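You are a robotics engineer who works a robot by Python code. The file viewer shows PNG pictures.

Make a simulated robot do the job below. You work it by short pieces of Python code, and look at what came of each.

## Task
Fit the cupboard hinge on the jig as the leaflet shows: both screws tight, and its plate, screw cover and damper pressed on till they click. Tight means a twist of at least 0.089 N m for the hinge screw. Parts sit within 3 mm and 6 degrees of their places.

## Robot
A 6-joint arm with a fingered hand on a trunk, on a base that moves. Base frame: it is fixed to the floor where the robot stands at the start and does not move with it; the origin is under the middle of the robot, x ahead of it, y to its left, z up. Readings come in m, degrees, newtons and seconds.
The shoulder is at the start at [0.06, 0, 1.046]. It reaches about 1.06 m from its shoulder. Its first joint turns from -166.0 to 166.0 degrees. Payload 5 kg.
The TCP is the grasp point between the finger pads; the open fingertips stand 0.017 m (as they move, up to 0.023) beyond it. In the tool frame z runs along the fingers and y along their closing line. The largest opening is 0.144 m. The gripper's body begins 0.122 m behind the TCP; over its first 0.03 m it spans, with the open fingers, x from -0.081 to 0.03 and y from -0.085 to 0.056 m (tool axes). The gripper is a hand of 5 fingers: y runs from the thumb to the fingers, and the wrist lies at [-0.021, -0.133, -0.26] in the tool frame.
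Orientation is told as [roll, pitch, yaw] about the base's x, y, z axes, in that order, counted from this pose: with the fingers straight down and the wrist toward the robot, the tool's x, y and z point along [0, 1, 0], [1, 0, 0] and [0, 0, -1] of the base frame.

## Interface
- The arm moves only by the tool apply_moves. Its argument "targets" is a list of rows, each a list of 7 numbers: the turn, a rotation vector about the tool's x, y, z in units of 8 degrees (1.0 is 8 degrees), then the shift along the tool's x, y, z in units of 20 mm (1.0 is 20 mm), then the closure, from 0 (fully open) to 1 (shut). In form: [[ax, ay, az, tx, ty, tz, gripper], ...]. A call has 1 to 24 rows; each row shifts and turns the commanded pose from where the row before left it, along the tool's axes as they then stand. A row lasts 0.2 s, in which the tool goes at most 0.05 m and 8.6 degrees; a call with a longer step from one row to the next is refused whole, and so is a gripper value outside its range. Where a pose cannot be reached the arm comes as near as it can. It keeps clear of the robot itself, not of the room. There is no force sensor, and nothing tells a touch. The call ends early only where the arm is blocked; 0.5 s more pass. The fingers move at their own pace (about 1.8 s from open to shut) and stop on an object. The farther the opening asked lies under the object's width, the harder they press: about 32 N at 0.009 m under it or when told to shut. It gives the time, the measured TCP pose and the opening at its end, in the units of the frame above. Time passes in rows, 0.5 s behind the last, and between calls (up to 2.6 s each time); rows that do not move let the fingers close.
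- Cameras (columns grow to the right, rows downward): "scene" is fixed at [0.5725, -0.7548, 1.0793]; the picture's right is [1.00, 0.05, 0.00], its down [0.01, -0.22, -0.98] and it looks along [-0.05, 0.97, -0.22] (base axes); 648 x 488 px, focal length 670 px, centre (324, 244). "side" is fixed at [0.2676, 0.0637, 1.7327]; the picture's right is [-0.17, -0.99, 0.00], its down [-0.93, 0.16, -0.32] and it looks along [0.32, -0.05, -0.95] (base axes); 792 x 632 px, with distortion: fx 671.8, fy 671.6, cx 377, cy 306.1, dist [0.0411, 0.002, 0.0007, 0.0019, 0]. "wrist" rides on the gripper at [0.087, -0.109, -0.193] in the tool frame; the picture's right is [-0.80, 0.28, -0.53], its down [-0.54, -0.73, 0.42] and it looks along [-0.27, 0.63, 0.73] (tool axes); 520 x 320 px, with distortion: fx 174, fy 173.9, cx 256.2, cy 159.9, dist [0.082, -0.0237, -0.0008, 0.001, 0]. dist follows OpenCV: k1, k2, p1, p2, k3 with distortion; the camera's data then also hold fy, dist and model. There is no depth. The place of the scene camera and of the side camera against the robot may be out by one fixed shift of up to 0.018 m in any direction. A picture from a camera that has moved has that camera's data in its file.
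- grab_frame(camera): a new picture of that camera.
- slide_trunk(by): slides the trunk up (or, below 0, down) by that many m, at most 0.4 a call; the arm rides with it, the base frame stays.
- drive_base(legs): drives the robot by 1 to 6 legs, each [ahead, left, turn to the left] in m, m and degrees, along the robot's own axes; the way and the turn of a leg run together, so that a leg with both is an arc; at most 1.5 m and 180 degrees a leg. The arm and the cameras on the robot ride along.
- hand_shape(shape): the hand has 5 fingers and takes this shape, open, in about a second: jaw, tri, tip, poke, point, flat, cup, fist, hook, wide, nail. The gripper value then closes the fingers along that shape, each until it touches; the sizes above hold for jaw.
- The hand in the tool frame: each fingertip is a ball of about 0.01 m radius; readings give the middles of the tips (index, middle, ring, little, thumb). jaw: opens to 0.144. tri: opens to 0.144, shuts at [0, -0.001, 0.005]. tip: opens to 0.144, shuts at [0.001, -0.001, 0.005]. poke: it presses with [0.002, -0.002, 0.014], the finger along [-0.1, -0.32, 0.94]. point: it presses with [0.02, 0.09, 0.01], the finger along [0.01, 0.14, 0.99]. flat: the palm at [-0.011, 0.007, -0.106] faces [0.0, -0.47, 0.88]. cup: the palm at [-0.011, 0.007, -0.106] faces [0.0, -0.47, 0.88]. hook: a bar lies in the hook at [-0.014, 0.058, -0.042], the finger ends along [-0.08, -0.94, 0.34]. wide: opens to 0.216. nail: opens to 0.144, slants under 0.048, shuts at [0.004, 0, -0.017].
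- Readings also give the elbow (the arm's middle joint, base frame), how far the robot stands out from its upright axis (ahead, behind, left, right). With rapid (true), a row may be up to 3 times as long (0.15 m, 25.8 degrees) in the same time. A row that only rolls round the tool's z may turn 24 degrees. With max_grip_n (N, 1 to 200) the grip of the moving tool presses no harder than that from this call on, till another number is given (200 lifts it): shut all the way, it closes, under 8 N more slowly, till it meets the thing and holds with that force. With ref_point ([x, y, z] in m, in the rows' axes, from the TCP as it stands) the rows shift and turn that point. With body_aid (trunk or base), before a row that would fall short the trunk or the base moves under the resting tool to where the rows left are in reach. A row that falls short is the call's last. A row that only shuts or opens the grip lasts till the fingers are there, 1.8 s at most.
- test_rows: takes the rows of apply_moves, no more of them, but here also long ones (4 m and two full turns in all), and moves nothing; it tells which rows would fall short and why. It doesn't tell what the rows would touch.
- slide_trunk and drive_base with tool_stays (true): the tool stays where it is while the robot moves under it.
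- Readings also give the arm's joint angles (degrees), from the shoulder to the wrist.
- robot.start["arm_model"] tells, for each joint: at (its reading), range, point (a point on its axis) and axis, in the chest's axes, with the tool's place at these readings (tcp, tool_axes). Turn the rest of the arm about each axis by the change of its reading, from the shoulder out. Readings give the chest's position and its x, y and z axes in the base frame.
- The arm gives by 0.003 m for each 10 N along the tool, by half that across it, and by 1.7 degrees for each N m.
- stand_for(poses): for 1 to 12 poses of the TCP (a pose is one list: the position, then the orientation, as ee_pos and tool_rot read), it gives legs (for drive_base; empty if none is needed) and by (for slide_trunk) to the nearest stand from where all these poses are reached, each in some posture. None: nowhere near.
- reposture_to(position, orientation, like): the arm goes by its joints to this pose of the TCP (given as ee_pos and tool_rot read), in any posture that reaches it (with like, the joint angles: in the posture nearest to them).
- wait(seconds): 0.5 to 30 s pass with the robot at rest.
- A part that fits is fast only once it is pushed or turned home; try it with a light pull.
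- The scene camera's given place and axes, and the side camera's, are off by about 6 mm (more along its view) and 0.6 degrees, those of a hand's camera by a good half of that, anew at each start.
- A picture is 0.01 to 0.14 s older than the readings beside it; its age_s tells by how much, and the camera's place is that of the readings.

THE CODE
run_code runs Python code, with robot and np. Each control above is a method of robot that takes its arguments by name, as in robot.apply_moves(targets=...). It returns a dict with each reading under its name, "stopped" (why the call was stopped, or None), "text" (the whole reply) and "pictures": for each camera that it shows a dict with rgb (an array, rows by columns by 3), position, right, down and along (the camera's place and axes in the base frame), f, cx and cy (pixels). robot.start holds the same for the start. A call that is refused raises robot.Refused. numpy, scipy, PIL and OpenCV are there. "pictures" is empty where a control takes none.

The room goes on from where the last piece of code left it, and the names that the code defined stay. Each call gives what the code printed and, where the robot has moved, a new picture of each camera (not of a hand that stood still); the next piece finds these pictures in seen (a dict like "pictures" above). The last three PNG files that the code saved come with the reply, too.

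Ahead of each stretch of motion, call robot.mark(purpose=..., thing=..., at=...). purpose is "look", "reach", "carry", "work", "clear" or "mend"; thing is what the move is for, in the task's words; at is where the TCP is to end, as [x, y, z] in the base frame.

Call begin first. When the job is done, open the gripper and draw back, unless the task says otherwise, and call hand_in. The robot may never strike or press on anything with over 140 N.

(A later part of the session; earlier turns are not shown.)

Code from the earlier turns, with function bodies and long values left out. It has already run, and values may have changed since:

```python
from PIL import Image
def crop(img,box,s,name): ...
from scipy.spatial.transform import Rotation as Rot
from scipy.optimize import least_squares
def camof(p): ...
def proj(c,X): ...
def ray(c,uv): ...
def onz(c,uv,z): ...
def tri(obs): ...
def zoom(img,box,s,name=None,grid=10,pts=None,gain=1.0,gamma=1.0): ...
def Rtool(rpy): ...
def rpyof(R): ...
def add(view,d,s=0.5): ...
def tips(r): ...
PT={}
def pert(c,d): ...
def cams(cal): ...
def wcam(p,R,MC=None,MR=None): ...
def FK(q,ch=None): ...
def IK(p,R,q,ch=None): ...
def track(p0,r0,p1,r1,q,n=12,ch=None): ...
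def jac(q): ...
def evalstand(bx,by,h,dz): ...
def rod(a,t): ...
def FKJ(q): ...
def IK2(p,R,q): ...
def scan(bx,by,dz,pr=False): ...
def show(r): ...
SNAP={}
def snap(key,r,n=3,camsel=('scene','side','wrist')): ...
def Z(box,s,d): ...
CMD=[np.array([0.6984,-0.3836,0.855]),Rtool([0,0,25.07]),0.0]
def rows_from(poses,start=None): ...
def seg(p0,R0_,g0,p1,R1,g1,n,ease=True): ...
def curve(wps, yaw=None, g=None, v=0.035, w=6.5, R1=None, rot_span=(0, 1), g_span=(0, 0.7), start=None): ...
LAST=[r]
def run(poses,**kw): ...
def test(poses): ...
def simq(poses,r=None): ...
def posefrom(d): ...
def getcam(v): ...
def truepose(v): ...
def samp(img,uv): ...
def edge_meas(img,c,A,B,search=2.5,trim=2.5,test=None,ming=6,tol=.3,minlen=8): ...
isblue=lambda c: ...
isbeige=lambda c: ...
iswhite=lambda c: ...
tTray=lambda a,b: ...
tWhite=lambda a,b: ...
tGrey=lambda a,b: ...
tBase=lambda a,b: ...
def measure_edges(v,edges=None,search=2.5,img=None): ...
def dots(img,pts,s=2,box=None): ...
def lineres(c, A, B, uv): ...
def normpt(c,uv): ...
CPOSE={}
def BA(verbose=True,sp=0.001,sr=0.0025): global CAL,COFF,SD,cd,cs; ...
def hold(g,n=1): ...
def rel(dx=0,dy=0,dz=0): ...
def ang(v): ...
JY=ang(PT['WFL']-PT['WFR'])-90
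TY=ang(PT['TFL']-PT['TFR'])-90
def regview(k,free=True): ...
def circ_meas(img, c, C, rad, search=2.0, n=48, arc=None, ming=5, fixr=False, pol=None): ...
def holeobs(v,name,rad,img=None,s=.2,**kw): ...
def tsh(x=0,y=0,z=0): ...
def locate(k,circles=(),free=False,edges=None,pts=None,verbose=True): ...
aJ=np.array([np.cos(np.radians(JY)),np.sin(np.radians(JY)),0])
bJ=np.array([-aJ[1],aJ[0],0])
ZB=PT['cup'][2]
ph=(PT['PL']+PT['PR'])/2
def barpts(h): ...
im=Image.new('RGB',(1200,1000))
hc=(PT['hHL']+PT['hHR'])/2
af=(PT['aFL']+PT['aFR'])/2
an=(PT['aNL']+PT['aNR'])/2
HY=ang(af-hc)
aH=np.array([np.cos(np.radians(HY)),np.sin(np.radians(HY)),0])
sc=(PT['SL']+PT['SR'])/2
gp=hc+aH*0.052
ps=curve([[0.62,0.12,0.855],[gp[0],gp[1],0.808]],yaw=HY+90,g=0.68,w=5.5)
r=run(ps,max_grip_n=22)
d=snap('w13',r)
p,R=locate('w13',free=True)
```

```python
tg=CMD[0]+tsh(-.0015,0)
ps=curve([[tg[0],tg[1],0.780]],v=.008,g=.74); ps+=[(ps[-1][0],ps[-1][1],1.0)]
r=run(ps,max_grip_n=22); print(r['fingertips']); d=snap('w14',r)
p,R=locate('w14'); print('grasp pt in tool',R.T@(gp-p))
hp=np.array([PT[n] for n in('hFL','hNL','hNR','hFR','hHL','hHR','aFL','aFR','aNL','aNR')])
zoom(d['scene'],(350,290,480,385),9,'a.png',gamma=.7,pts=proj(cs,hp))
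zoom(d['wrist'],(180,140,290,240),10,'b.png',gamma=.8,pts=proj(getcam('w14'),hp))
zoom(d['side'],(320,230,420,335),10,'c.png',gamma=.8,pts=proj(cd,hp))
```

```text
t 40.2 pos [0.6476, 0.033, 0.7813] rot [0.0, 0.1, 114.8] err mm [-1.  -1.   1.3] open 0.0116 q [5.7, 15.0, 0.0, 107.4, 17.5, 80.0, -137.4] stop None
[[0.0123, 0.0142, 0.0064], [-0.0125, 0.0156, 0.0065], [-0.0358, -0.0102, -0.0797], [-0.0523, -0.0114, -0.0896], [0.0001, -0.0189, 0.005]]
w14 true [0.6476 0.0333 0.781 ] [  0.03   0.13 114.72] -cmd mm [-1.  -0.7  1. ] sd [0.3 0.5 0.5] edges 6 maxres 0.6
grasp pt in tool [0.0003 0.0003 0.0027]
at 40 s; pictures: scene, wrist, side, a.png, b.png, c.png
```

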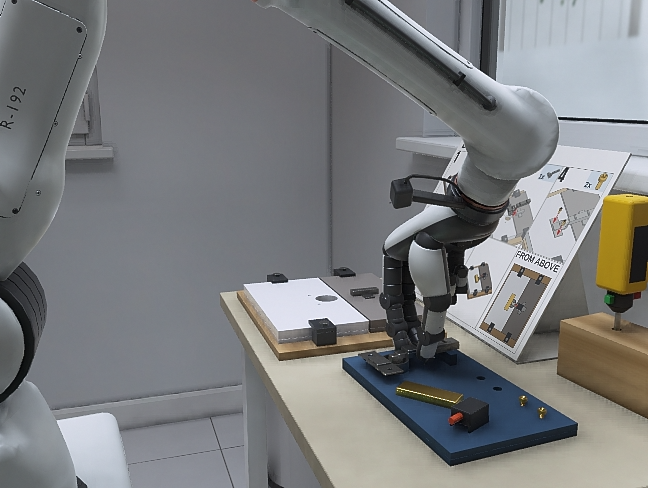

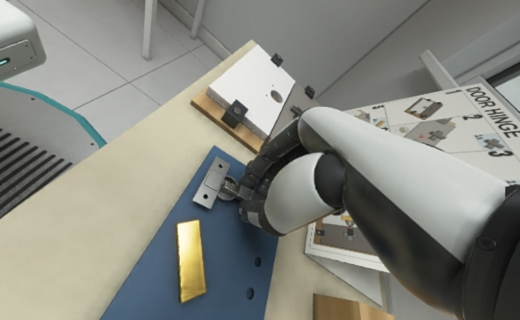

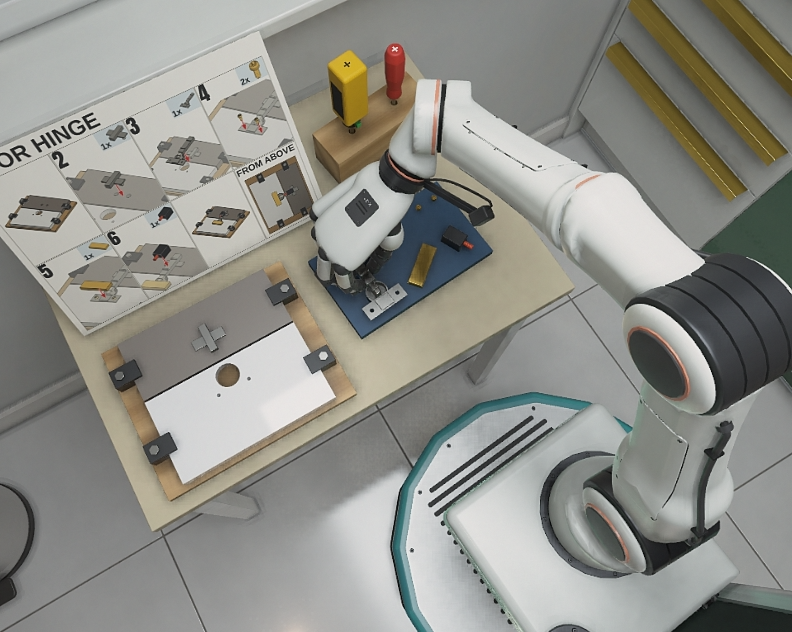

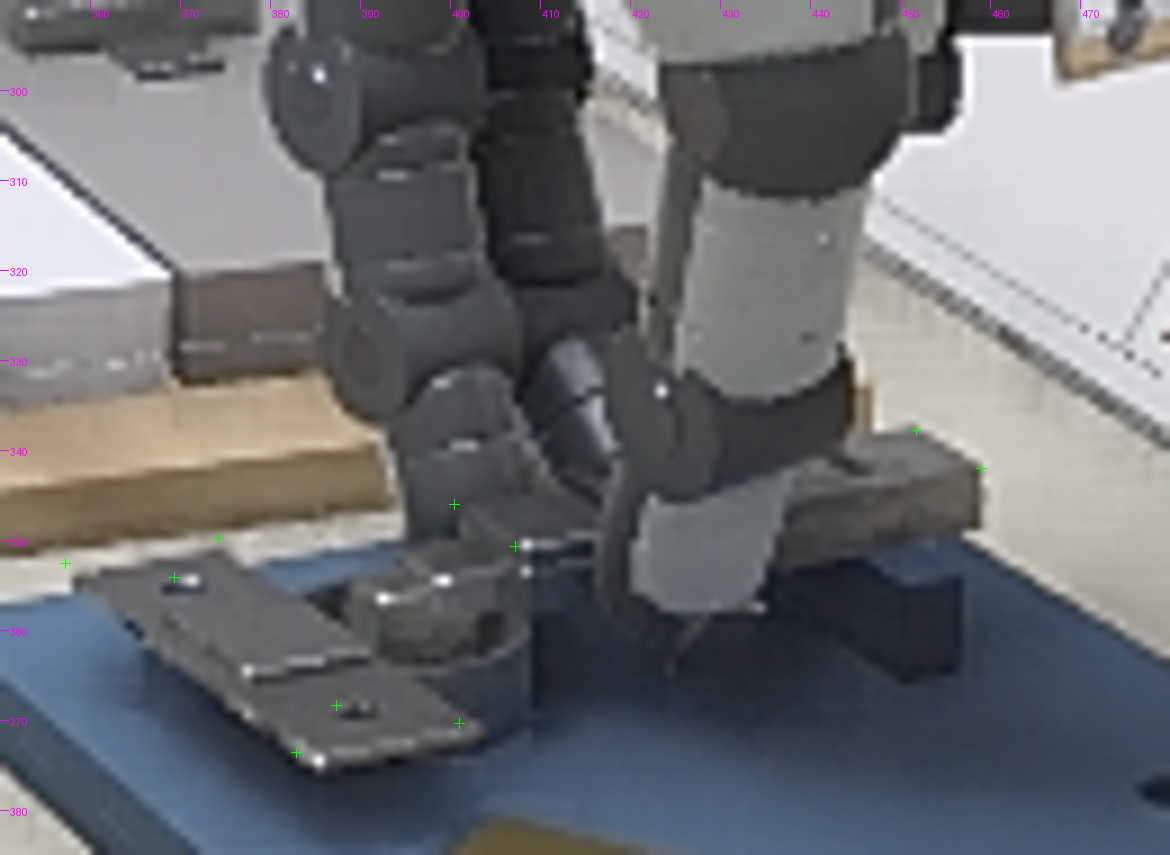

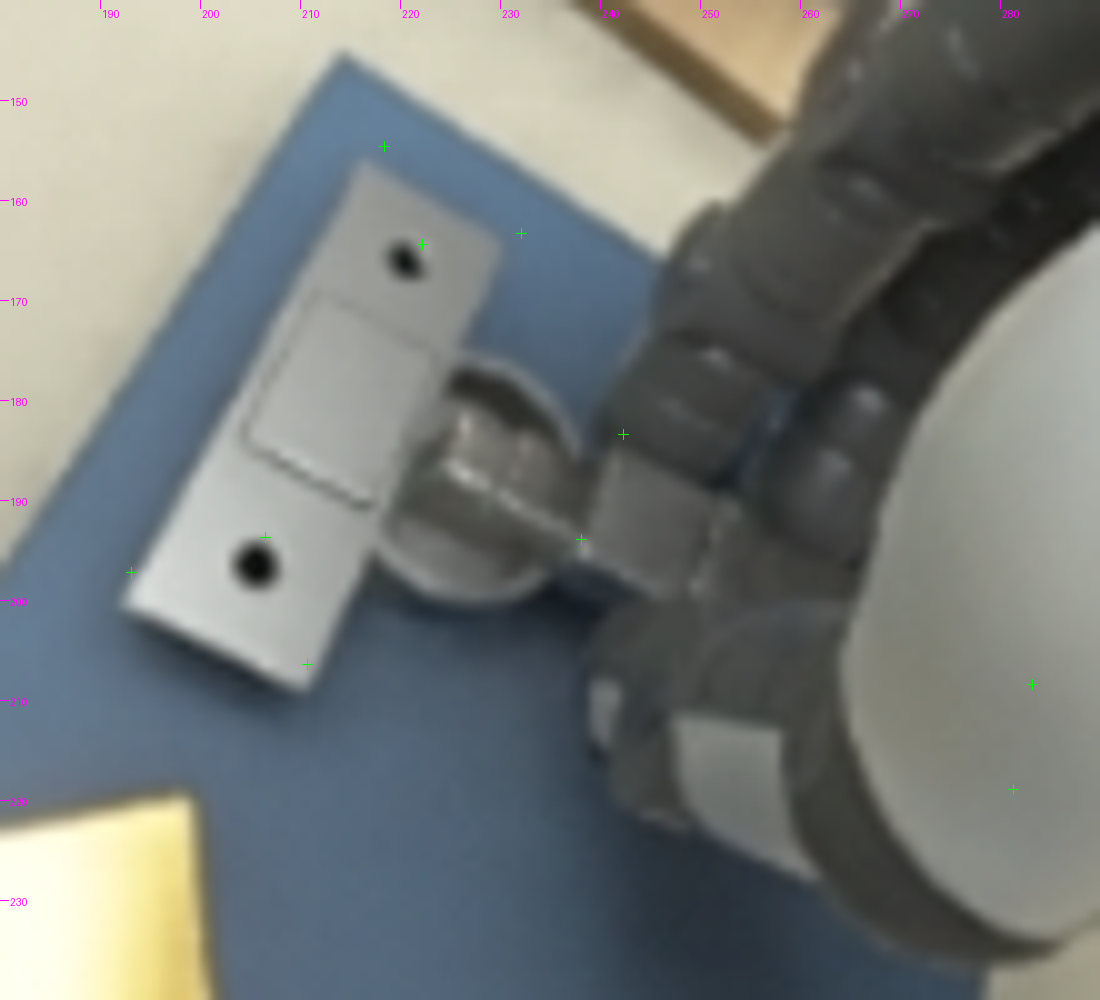

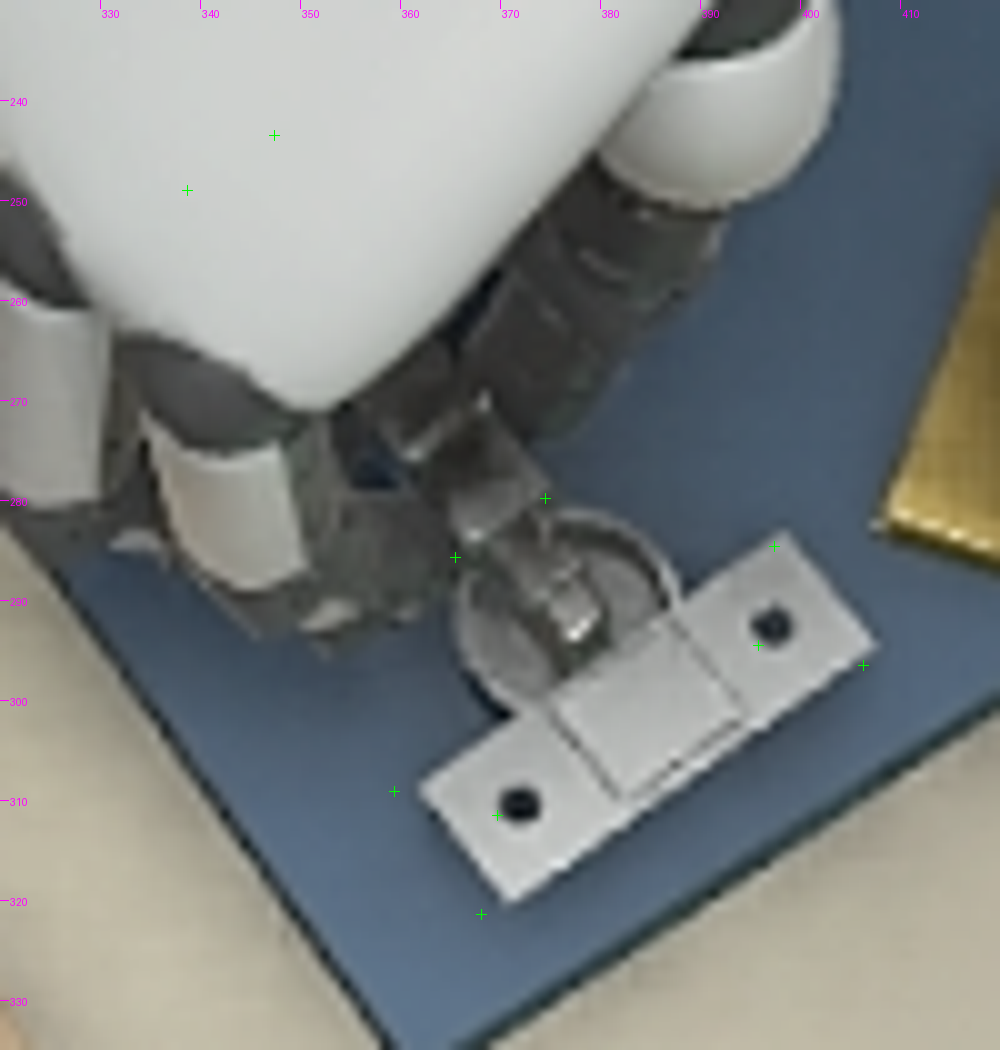

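```python
# hinge model: origin between the flange holes on the flange top, x along the arm
RH=Rot.from_euler('z',TY,degrees=True).as_matrix()
HM={n:RH.T@(PT[n]-hc) for n in('hFL','hNL','hNR','hFR','hHL','hHR','aFL','aFR','aNL','aNR')}
for n in HM: print(n,(HM[n]*1e3).round(1))
def fit_body(model,obs,p0,R0_,prior=(.005,.08)):
    def f(x):
        R=Rot.from_rotvec(x[3:]).as_matrix()@R0_; p=p0+x[:3]
        return np.concatenate([(proj(c,p+R@model[n])-np.array(uv[:2]))/(uv[2] if len(uv)>2 else .4) for c,dd in obs for n,uv in dd.items()]+[x[:3]/prior[0],x[3:]/prior[1]])
    s=least_squares(f,np.zeros(6),x_scale=.001); sd=np.sqrt(np.diag(np.linalg.inv(s.jac.T@s.jac)))
    R=Rot.from_rotvec(s.x[3:]).as_matrix()@R0_; p=p0+s.x[:3]
    print('body',p,Rot.from_matrix(R).as_euler('xyz',degrees=True).round(2),'sd',(sd[:3]*1e3).round(1),np.degrees(sd[3:]).round(1),'max res',np.abs(s.fun[:-6]).max().round(1)); return p,R
ob=[(getcam('w14'),Z((180,140),10,dict(hHL=(405,261,.2),hHR=(256,565,.2),hNL=(361,154),hFL=(504,243),hNR=(121,604),hFR=(304,695)))),
    (cd,Z((320,230),10,dict(hHL=(520,805,.2),hHR=(773,626,.2),hFL=(417,788),hNL=(510,905),hNR=(880,647),hFR=(785,527)))),
    (cs,Z((350,290),9,dict(hNL=(74,580),hFL=(218,549),hNR=(316,765),hFR=(486,730),hHR=(357,710),aFR=(983,467),aFL=(920,428),aNR=(524,543))))]
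hp_,hR_=fit_body(HM,ob,hc,RH)
p,R=truepose('w14'); H_in=(R.T@(hp_-p),R.T@hR_); print(H_in)
RJ=Rot.from_euler('z',JY,degrees=True).as_matrix()
def tool_for(pb,Rb,B_in): R=Rb@B_in[1].T; return pb-R@B_in[0],R
tp,tR=tool_for(np.r_[sc[:2],ZB+.002+.018],RJ,H_in); print(tp,rpyof(tR))
```

```text
hFL [12.  34.7 -0. ]
hNL [-11.4  34.8  -0. ]
hNR [-11.7 -35.3  -0.1]
hFR [ 11.8 -35.2  -0. ]
hHL [-0. 24. -0.]
hHR [  0. -24.   0.]
aFL [107.8   7.9  11. ]
aFR [107.9  -8.2  11. ]
aNL [34.5  8.  11. ]
aNR [34.6 -8.6 11. ]
body [0.6016 0.0081 0.7675] [-0.38 -0.19 26.95] sd [0.1 0.1 0.2] [0.3 0.3 0.2] max res 2.2
(array([ 0.0523, -0.0036,  0.0136]), array([[-0.9992,  0.0389,  0.0041],
       [ 0.0389,  0.9992,  0.0041],
       [-0.0039,  0.0042, -1.    ]]))
[0.5568 0.2654 0.8043] [  0.2332  -0.2337 108.4321]
at 40 s; pictures: none, as the robot has not moved
```

```python
robot.mark(purpose='carry',thing='hinge',at=[float(tp[0]),float(tp[1]),0.787])
ps=curve([rel(dz=.05),[tp[0],tp[1],0.832],[tp[0]+.0005,tp[1],0.8045]],yaw=108.55,v=.026,rot_span=(.15,.9))
test(ps); simq(ps)
r=run(ps); print(r['fingertips']); d=snap('w15',r)
p,R=locate('w15',free=True)
hp=np.array([p+R@(H_in[0]+H_in[1]@HM[n]) for n in HM])
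zoom(d['scene'],(285,245,395,325),11,'a.png',gamma=.7,pts=proj(cs,hp))
zoom(d['wrist'],(180,140,290,240),10,'b.png',gamma=1,pts=proj(getcam('w15'),np.r_[hp,[PT['SL'],PT['SR']]]))
zoom(d['side'],(170,320,280,420),10,'c.png',gamma=1,pts=proj(cd,np.r_[hp,[PT['SL'],PT['SR']]]))
```

```text
every row is in reach
fingertips at the last pose, as now bent (base frame): [[0.54, 0.276, 0.799], [0.563, 0.285, 0.799], [0.593, 0.267, 0.885], [0.609, 0.272, 0.895], [0.562, 0.248, 0.801]]
end q [ -22.   19.    0.   99.   26.   60. -102.] minsv 0.108 max dq 4.6 e 0.0
t 43.1 pos [0.5562, 0.2653, 0.8055] rot [0.4, 0.1, 108.4] err mm [-1.1 -0.1  1. ] open 0.0111 q [-21.7, 18.8, 0.0, 98.3, 25.9, 60.8, -101.5] stop None
[[0.0124, 0.0143, 0.0062], [-0.0124, 0.0152, 0.0044], [-0.0352, -0.007, -0.0931], [-0.0522, -0.0086, -0.0999], [-0.0009, -0.0184, 0.0042]]
w15 true [0.557  0.2659 0.8053] [  0.36   0.11 108.44] -cmd mm [-0.4  0.5  0.8] sd [0.2 0.2 0.2] edges 5 maxres 0.8
at 43 s; pictures: scene, wrist, side, a.png, b.png, c.png
```

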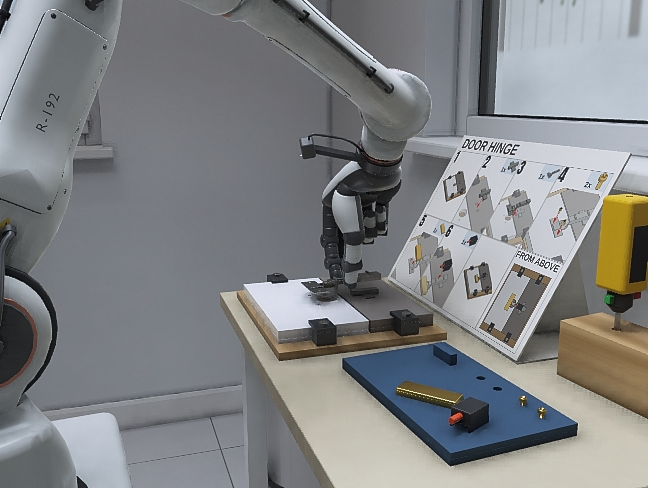

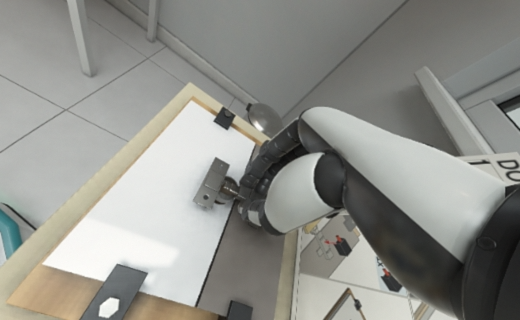

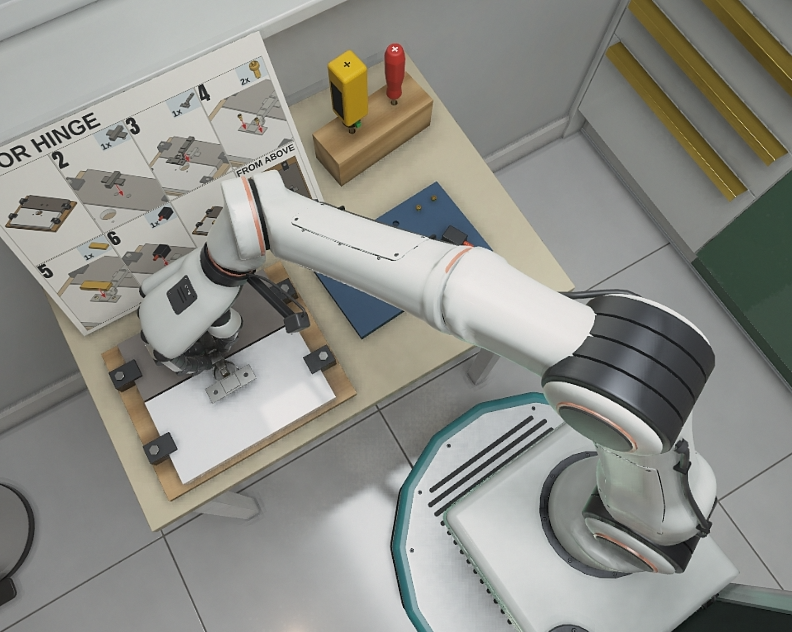

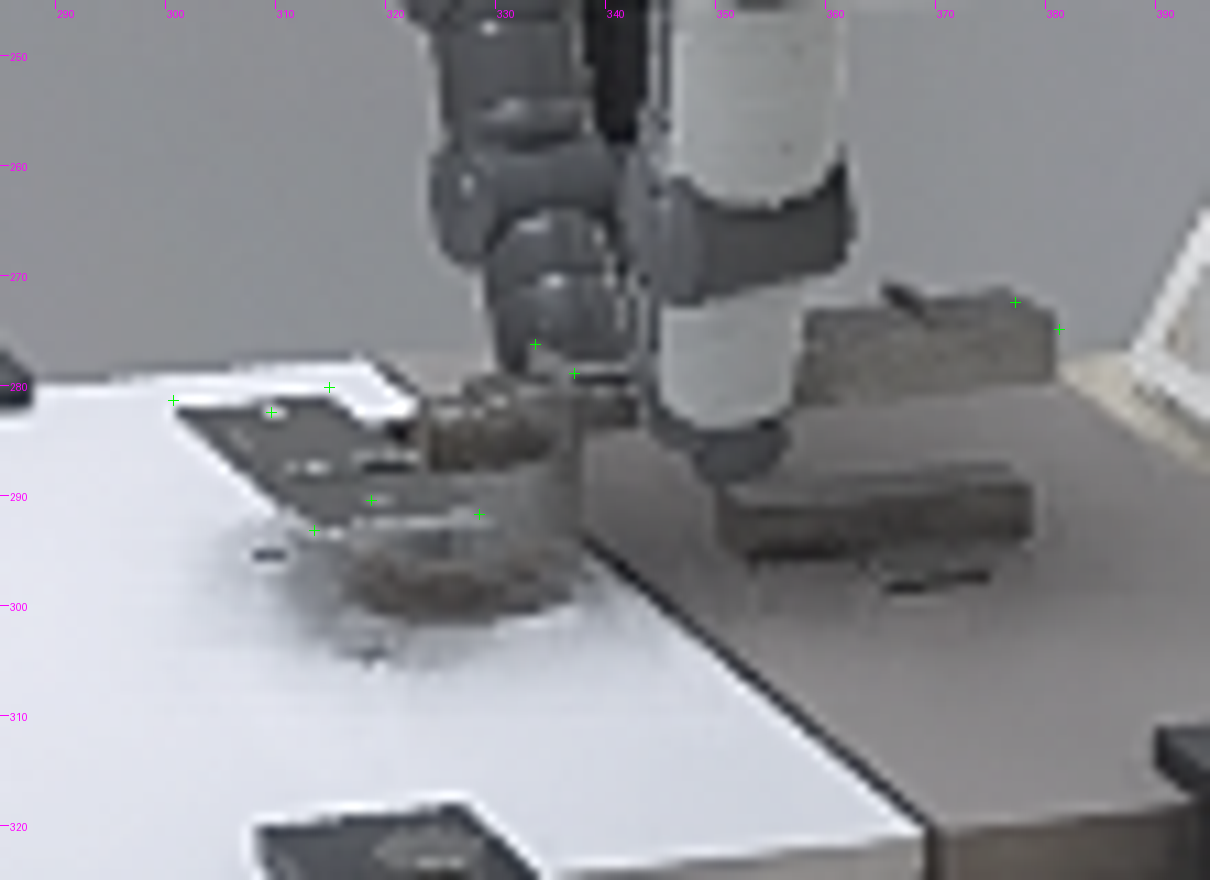

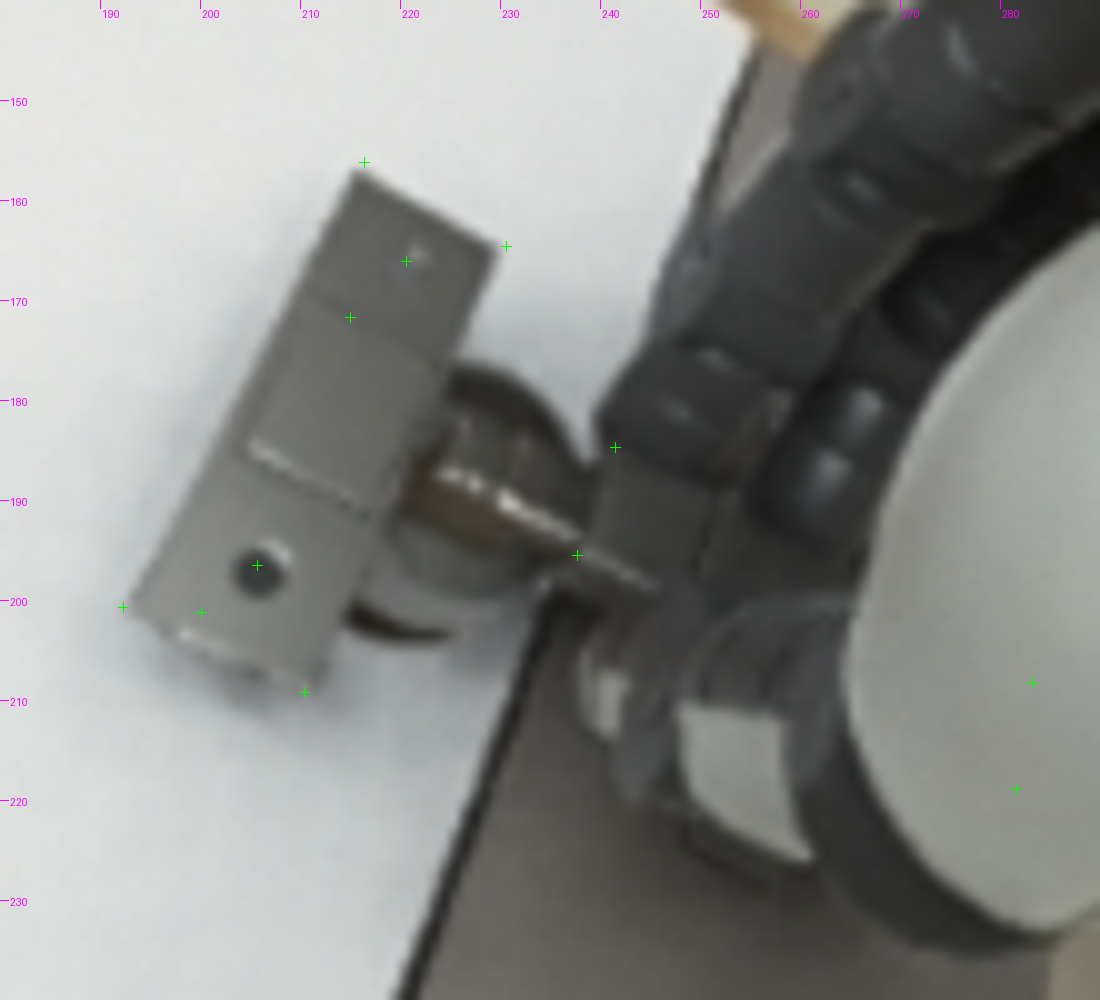

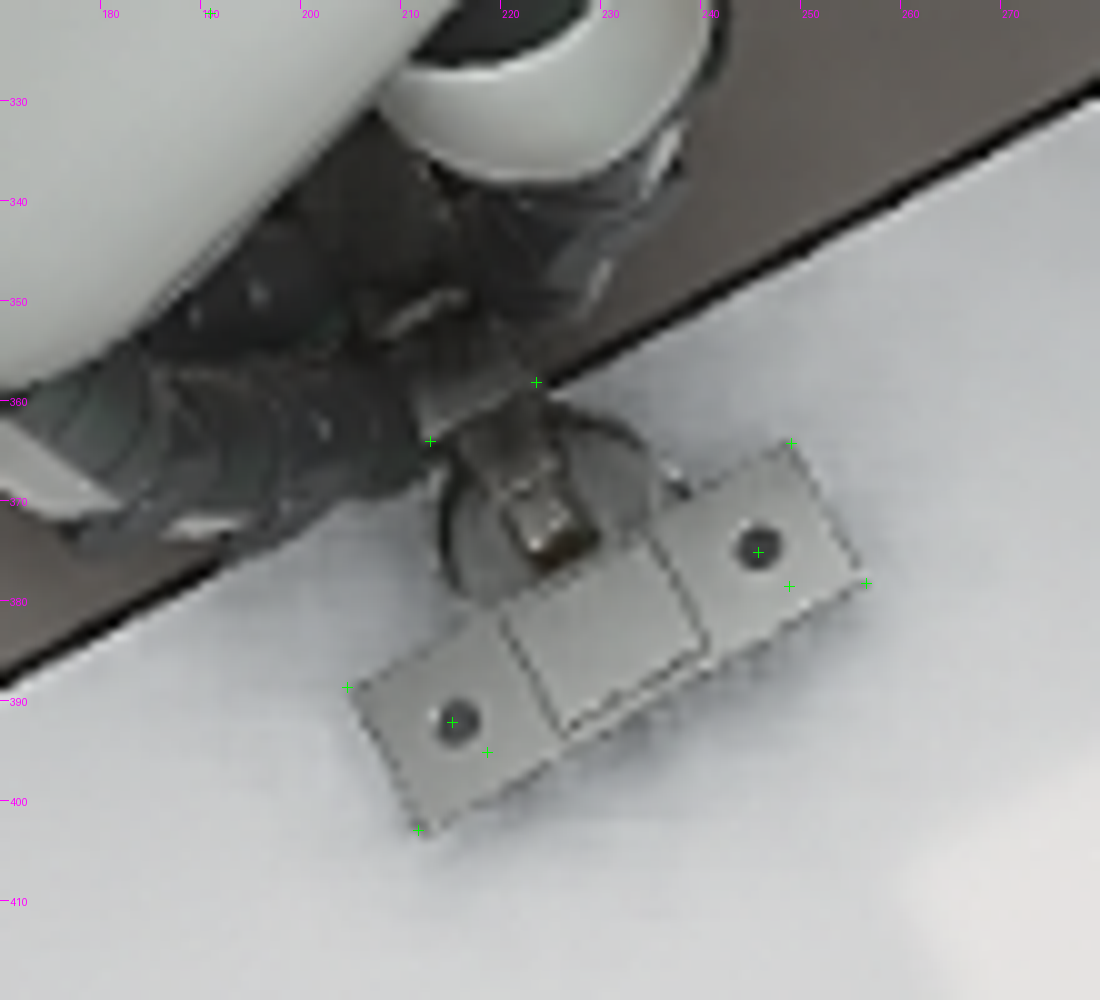

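```python
ob=[(getcam('w15'),Z((180,140),10,dict(hHR=(259,571,.25),hNL=(357,166),hFL=(502,250),hNR=(124,607),hFR=(308,697,.6)))),
    (cd,Z((170,320),10,dict(hHL=(457,723,.2),hHR=(759,548,.2),hFL=(349,690),hNL=(424,838),hNR=(868,583),hFR=(789,438)))),
    (cs,Z((285,245),11,dict(hNL=(172,408),hFL=(335,395),hNR=(315,530),hFR=(480,516,.7),aFR=(1055,313,.6),aFL=(1012,288,.6),aNR=(576,374,.6))))]
hp_,hR_=fit_body(HM,ob,p+R@H_in[0],R@H_in[1])
cupb=hp_+hR_@np.array([.02,0,-.013]); armb=hp_+hR_@np.array([.083,0,.003])
print('cup bottom off (a,b,z)',((cupb-PT['cup'])@RJ*1e3).round(1),'arm off',((armb-ph)@RJ*1e3).round(1),'holes',((hp_-sc)@RJ*1e3).round(1))
```

```text
body [0.5086 0.2456 0.7916] [-1.49 -1.06 21.2 ] sd [0.1 0.2 0.3] [0.4 0.4 0.2] max res 1.5
cup bottom off (a,b,z) [ 0.5 -0.1  8.1] arm off [ 0.   0.8 25.3] holes [ 0.3 -0.  20.7]
at 43 s; pictures: none, as the robot has not moved
```

```python
H_in=(R.T@(hp_-p),R.T@hR_)
def cmd_for(tp,tR,k):
    p,R=truepose(k); pc_,Rc=CPOSE[k]; return tp-(p-pc_),(Rc@R.T)@tR
t1=cmd_for(*tool_for(np.r_[sc[:2],ZB+.0165],RJ,H_in),'w15'); t2=cmd_for(*tool_for(np.r_[sc[:2],ZB+.004],RJ,H_in),'w15'); print(t1[0],rpyof(t1[1]),t2[0])
ps=curve([t1[0]],R1=t1[1],v=.003); ps+=curve([t2[0]],v=.003,start=list(ps[-1]))
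r=run(ps); print(r['fingertips']); d=snap('w16',r)
p,R=locate('w16')
hp=np.array([np.r_[sc[:2],ZB+.002]+RJ@HM[n] for n in HM])
zoom(d['scene'],(285,255,395,325),11,'a.png',gamma=.7,pts=proj(cs,hp))
zoom(d['wrist'],(180,140,290,240),10,'b.png',gamma=1,pts=proj(getcam('w16'),hp))
zoom(d['side'],(170,320,280,420),10,'c.png',gamma=1,pts=proj(cd,hp))
```

```text
[0.5575 0.2646 0.7993] [  1.1361  -1.4423 108.0173] [0.5575 0.2646 0.7868]
t 44.7 pos [0.5578, 0.2647, 0.7885] rot [1.4, -1.4, 107.9] err mm [0.3 0.1 1.7] open 0.0112 q [-20.8, 20.0, 0.0, 99.7, 29.7, 59.7, -104.5] stop None
[[0.0124, 0.0143, 0.0062], [-0.0124, 0.0152, 0.0044], [-0.0357, -0.0055, -0.0931], [-0.0522, -0.0086, -0.0999], [-0.0005, -0.0187, 0.0043]]
w16 true [0.5574 0.2649 0.7887] [  1.39  -1.43 107.89] -cmd mm [-0.1  0.3  1.8] sd [0.2 0.1 0.2] edges 5 maxres 0.4
at 45 s; pictures: scene, wrist, side, a.png, b.png, c.png
```

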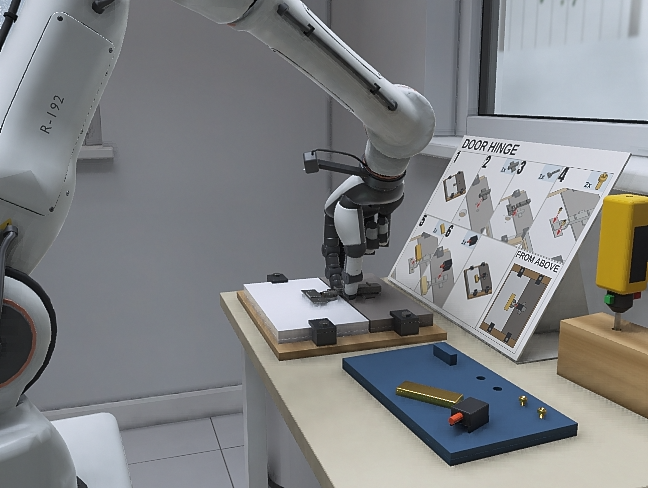

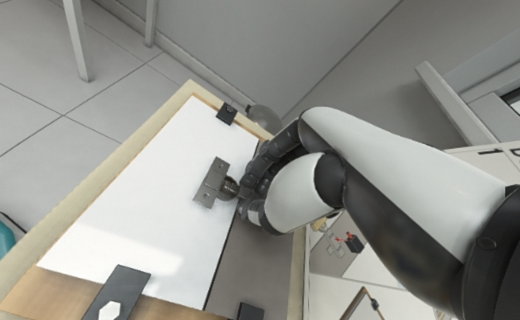

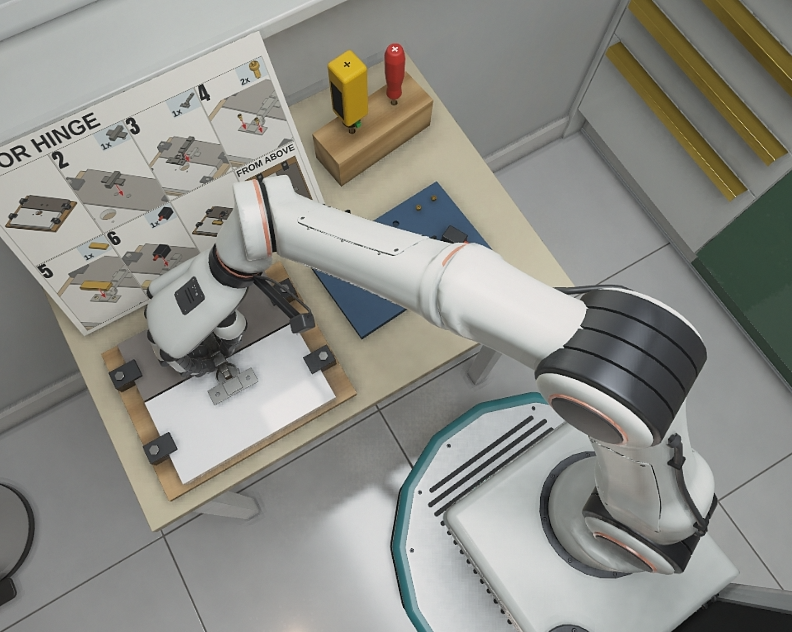

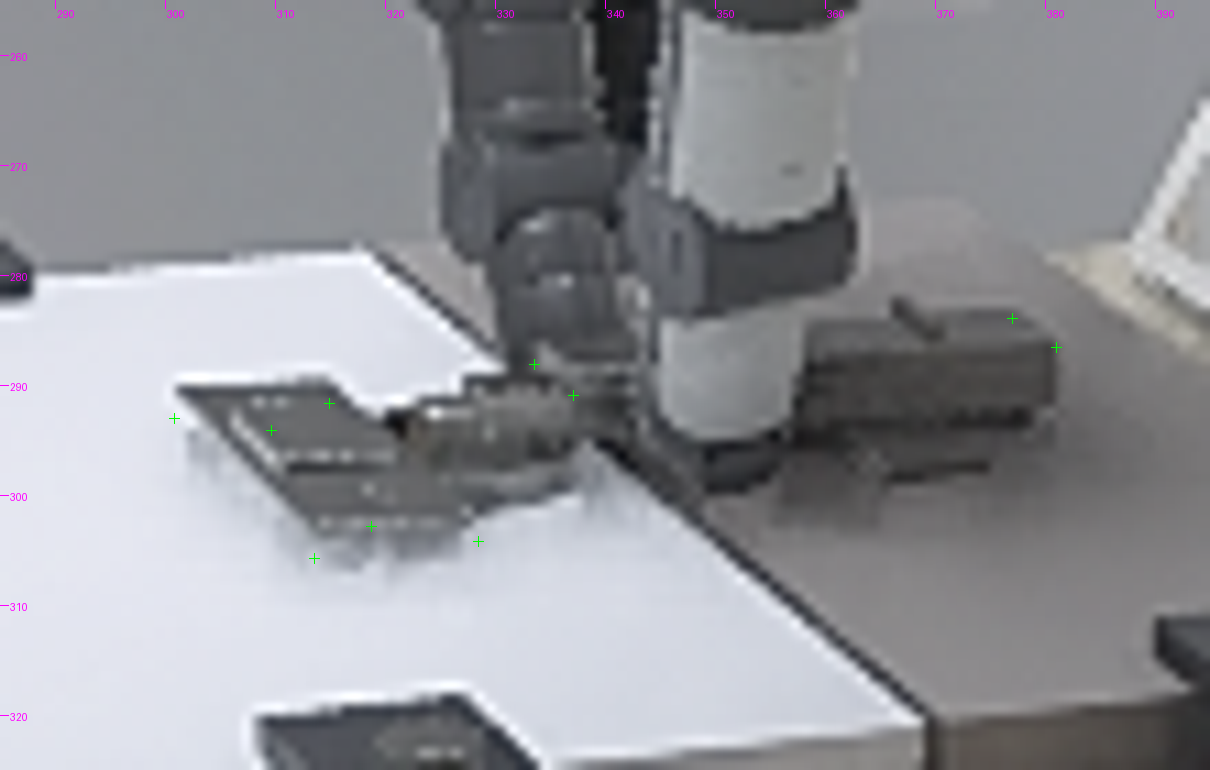

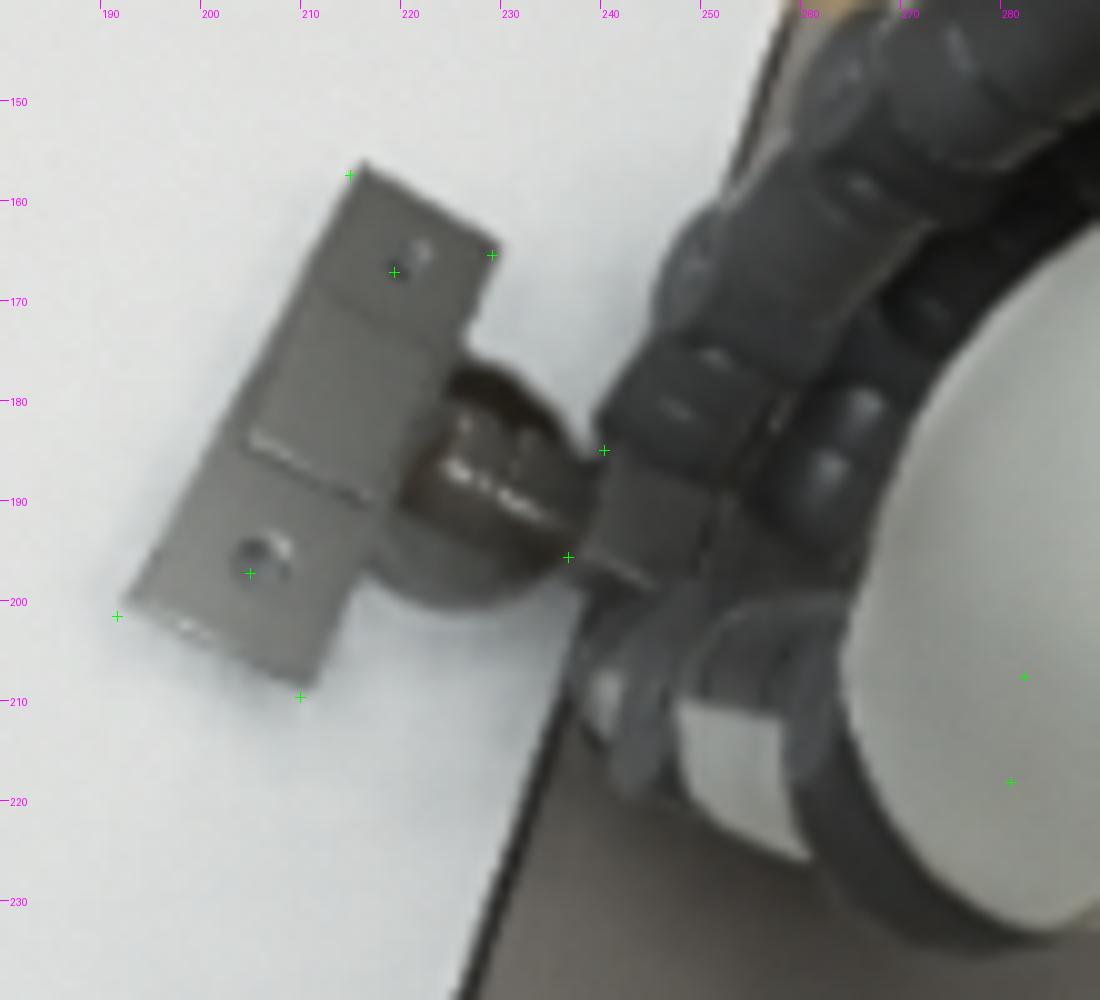

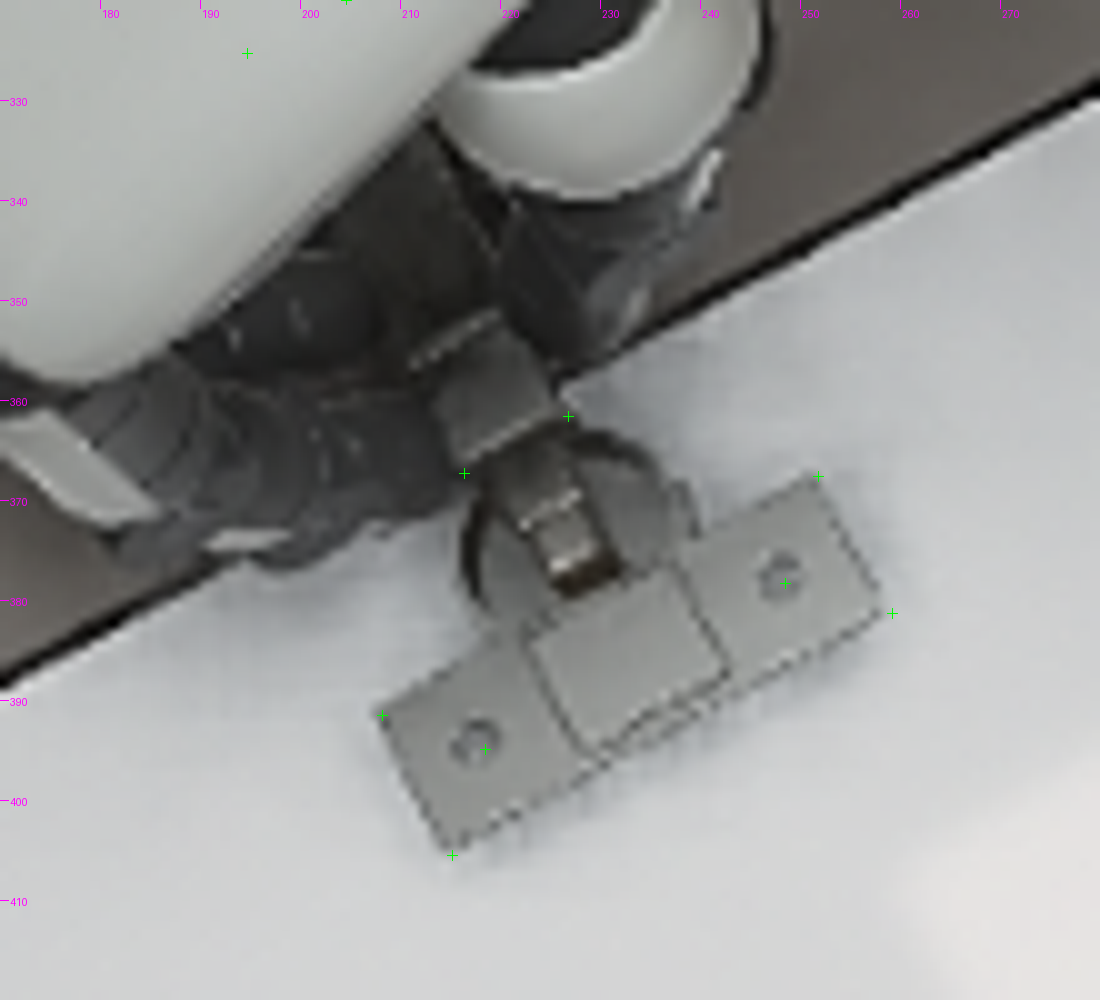

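```python
robot.mark(purpose='clear',thing='hinge',at=[float(CMD[0][0]),float(CMD[0][1]),0.81])
ps=hold(0.76,2); ps+=curve([rel(dz=.023)],v=.008,yaw=JY+90,start=list(ps[-1]))
r=run(ps); print(r['fingertips']); d=snap('w17',r)
p,R=locate('w17',free=True)
zoom(d['scene'],(285,255,395,325),11,'a.png',gamma=.7,pts=proj(cs,hp))
zoom(d['wrist'],(180,140,290,240),10,'b.png',gamma=1,pts=proj(getcam('w17'),hp))
zoom(d['side'],(170,320,280,420),10,'c.png',gamma=1,pts=proj(cd,hp))
```

```text
t 46.9 pos [0.5569, 0.2647, 0.8105] rot [-0.1, -0.1, 110.6] err mm [-0.6  0.1  0.7] open 0.0352 q [-21.4, 19.0, 0.0, 97.3, 25.2, 63.1, -104.0] stop None
[[0.0115, 0.0272, 0.0062], [-0.0124, 0.0278, 0.0048], [-0.0351, -0.0095, -0.079], [-0.0523, -0.0114, -0.0887], [0.0004, -0.0286, 0.0056]]
w17 true [0.5573 0.2649 0.8108] [ -0.05  -0.16 110.58] -cmd mm [-0.3  0.2  1. ] sd [0.2 0.2 0.2] edges 5 maxres 0.4
at 47 s; pictures: scene, wrist, side, a.png, b.png, c.png
```

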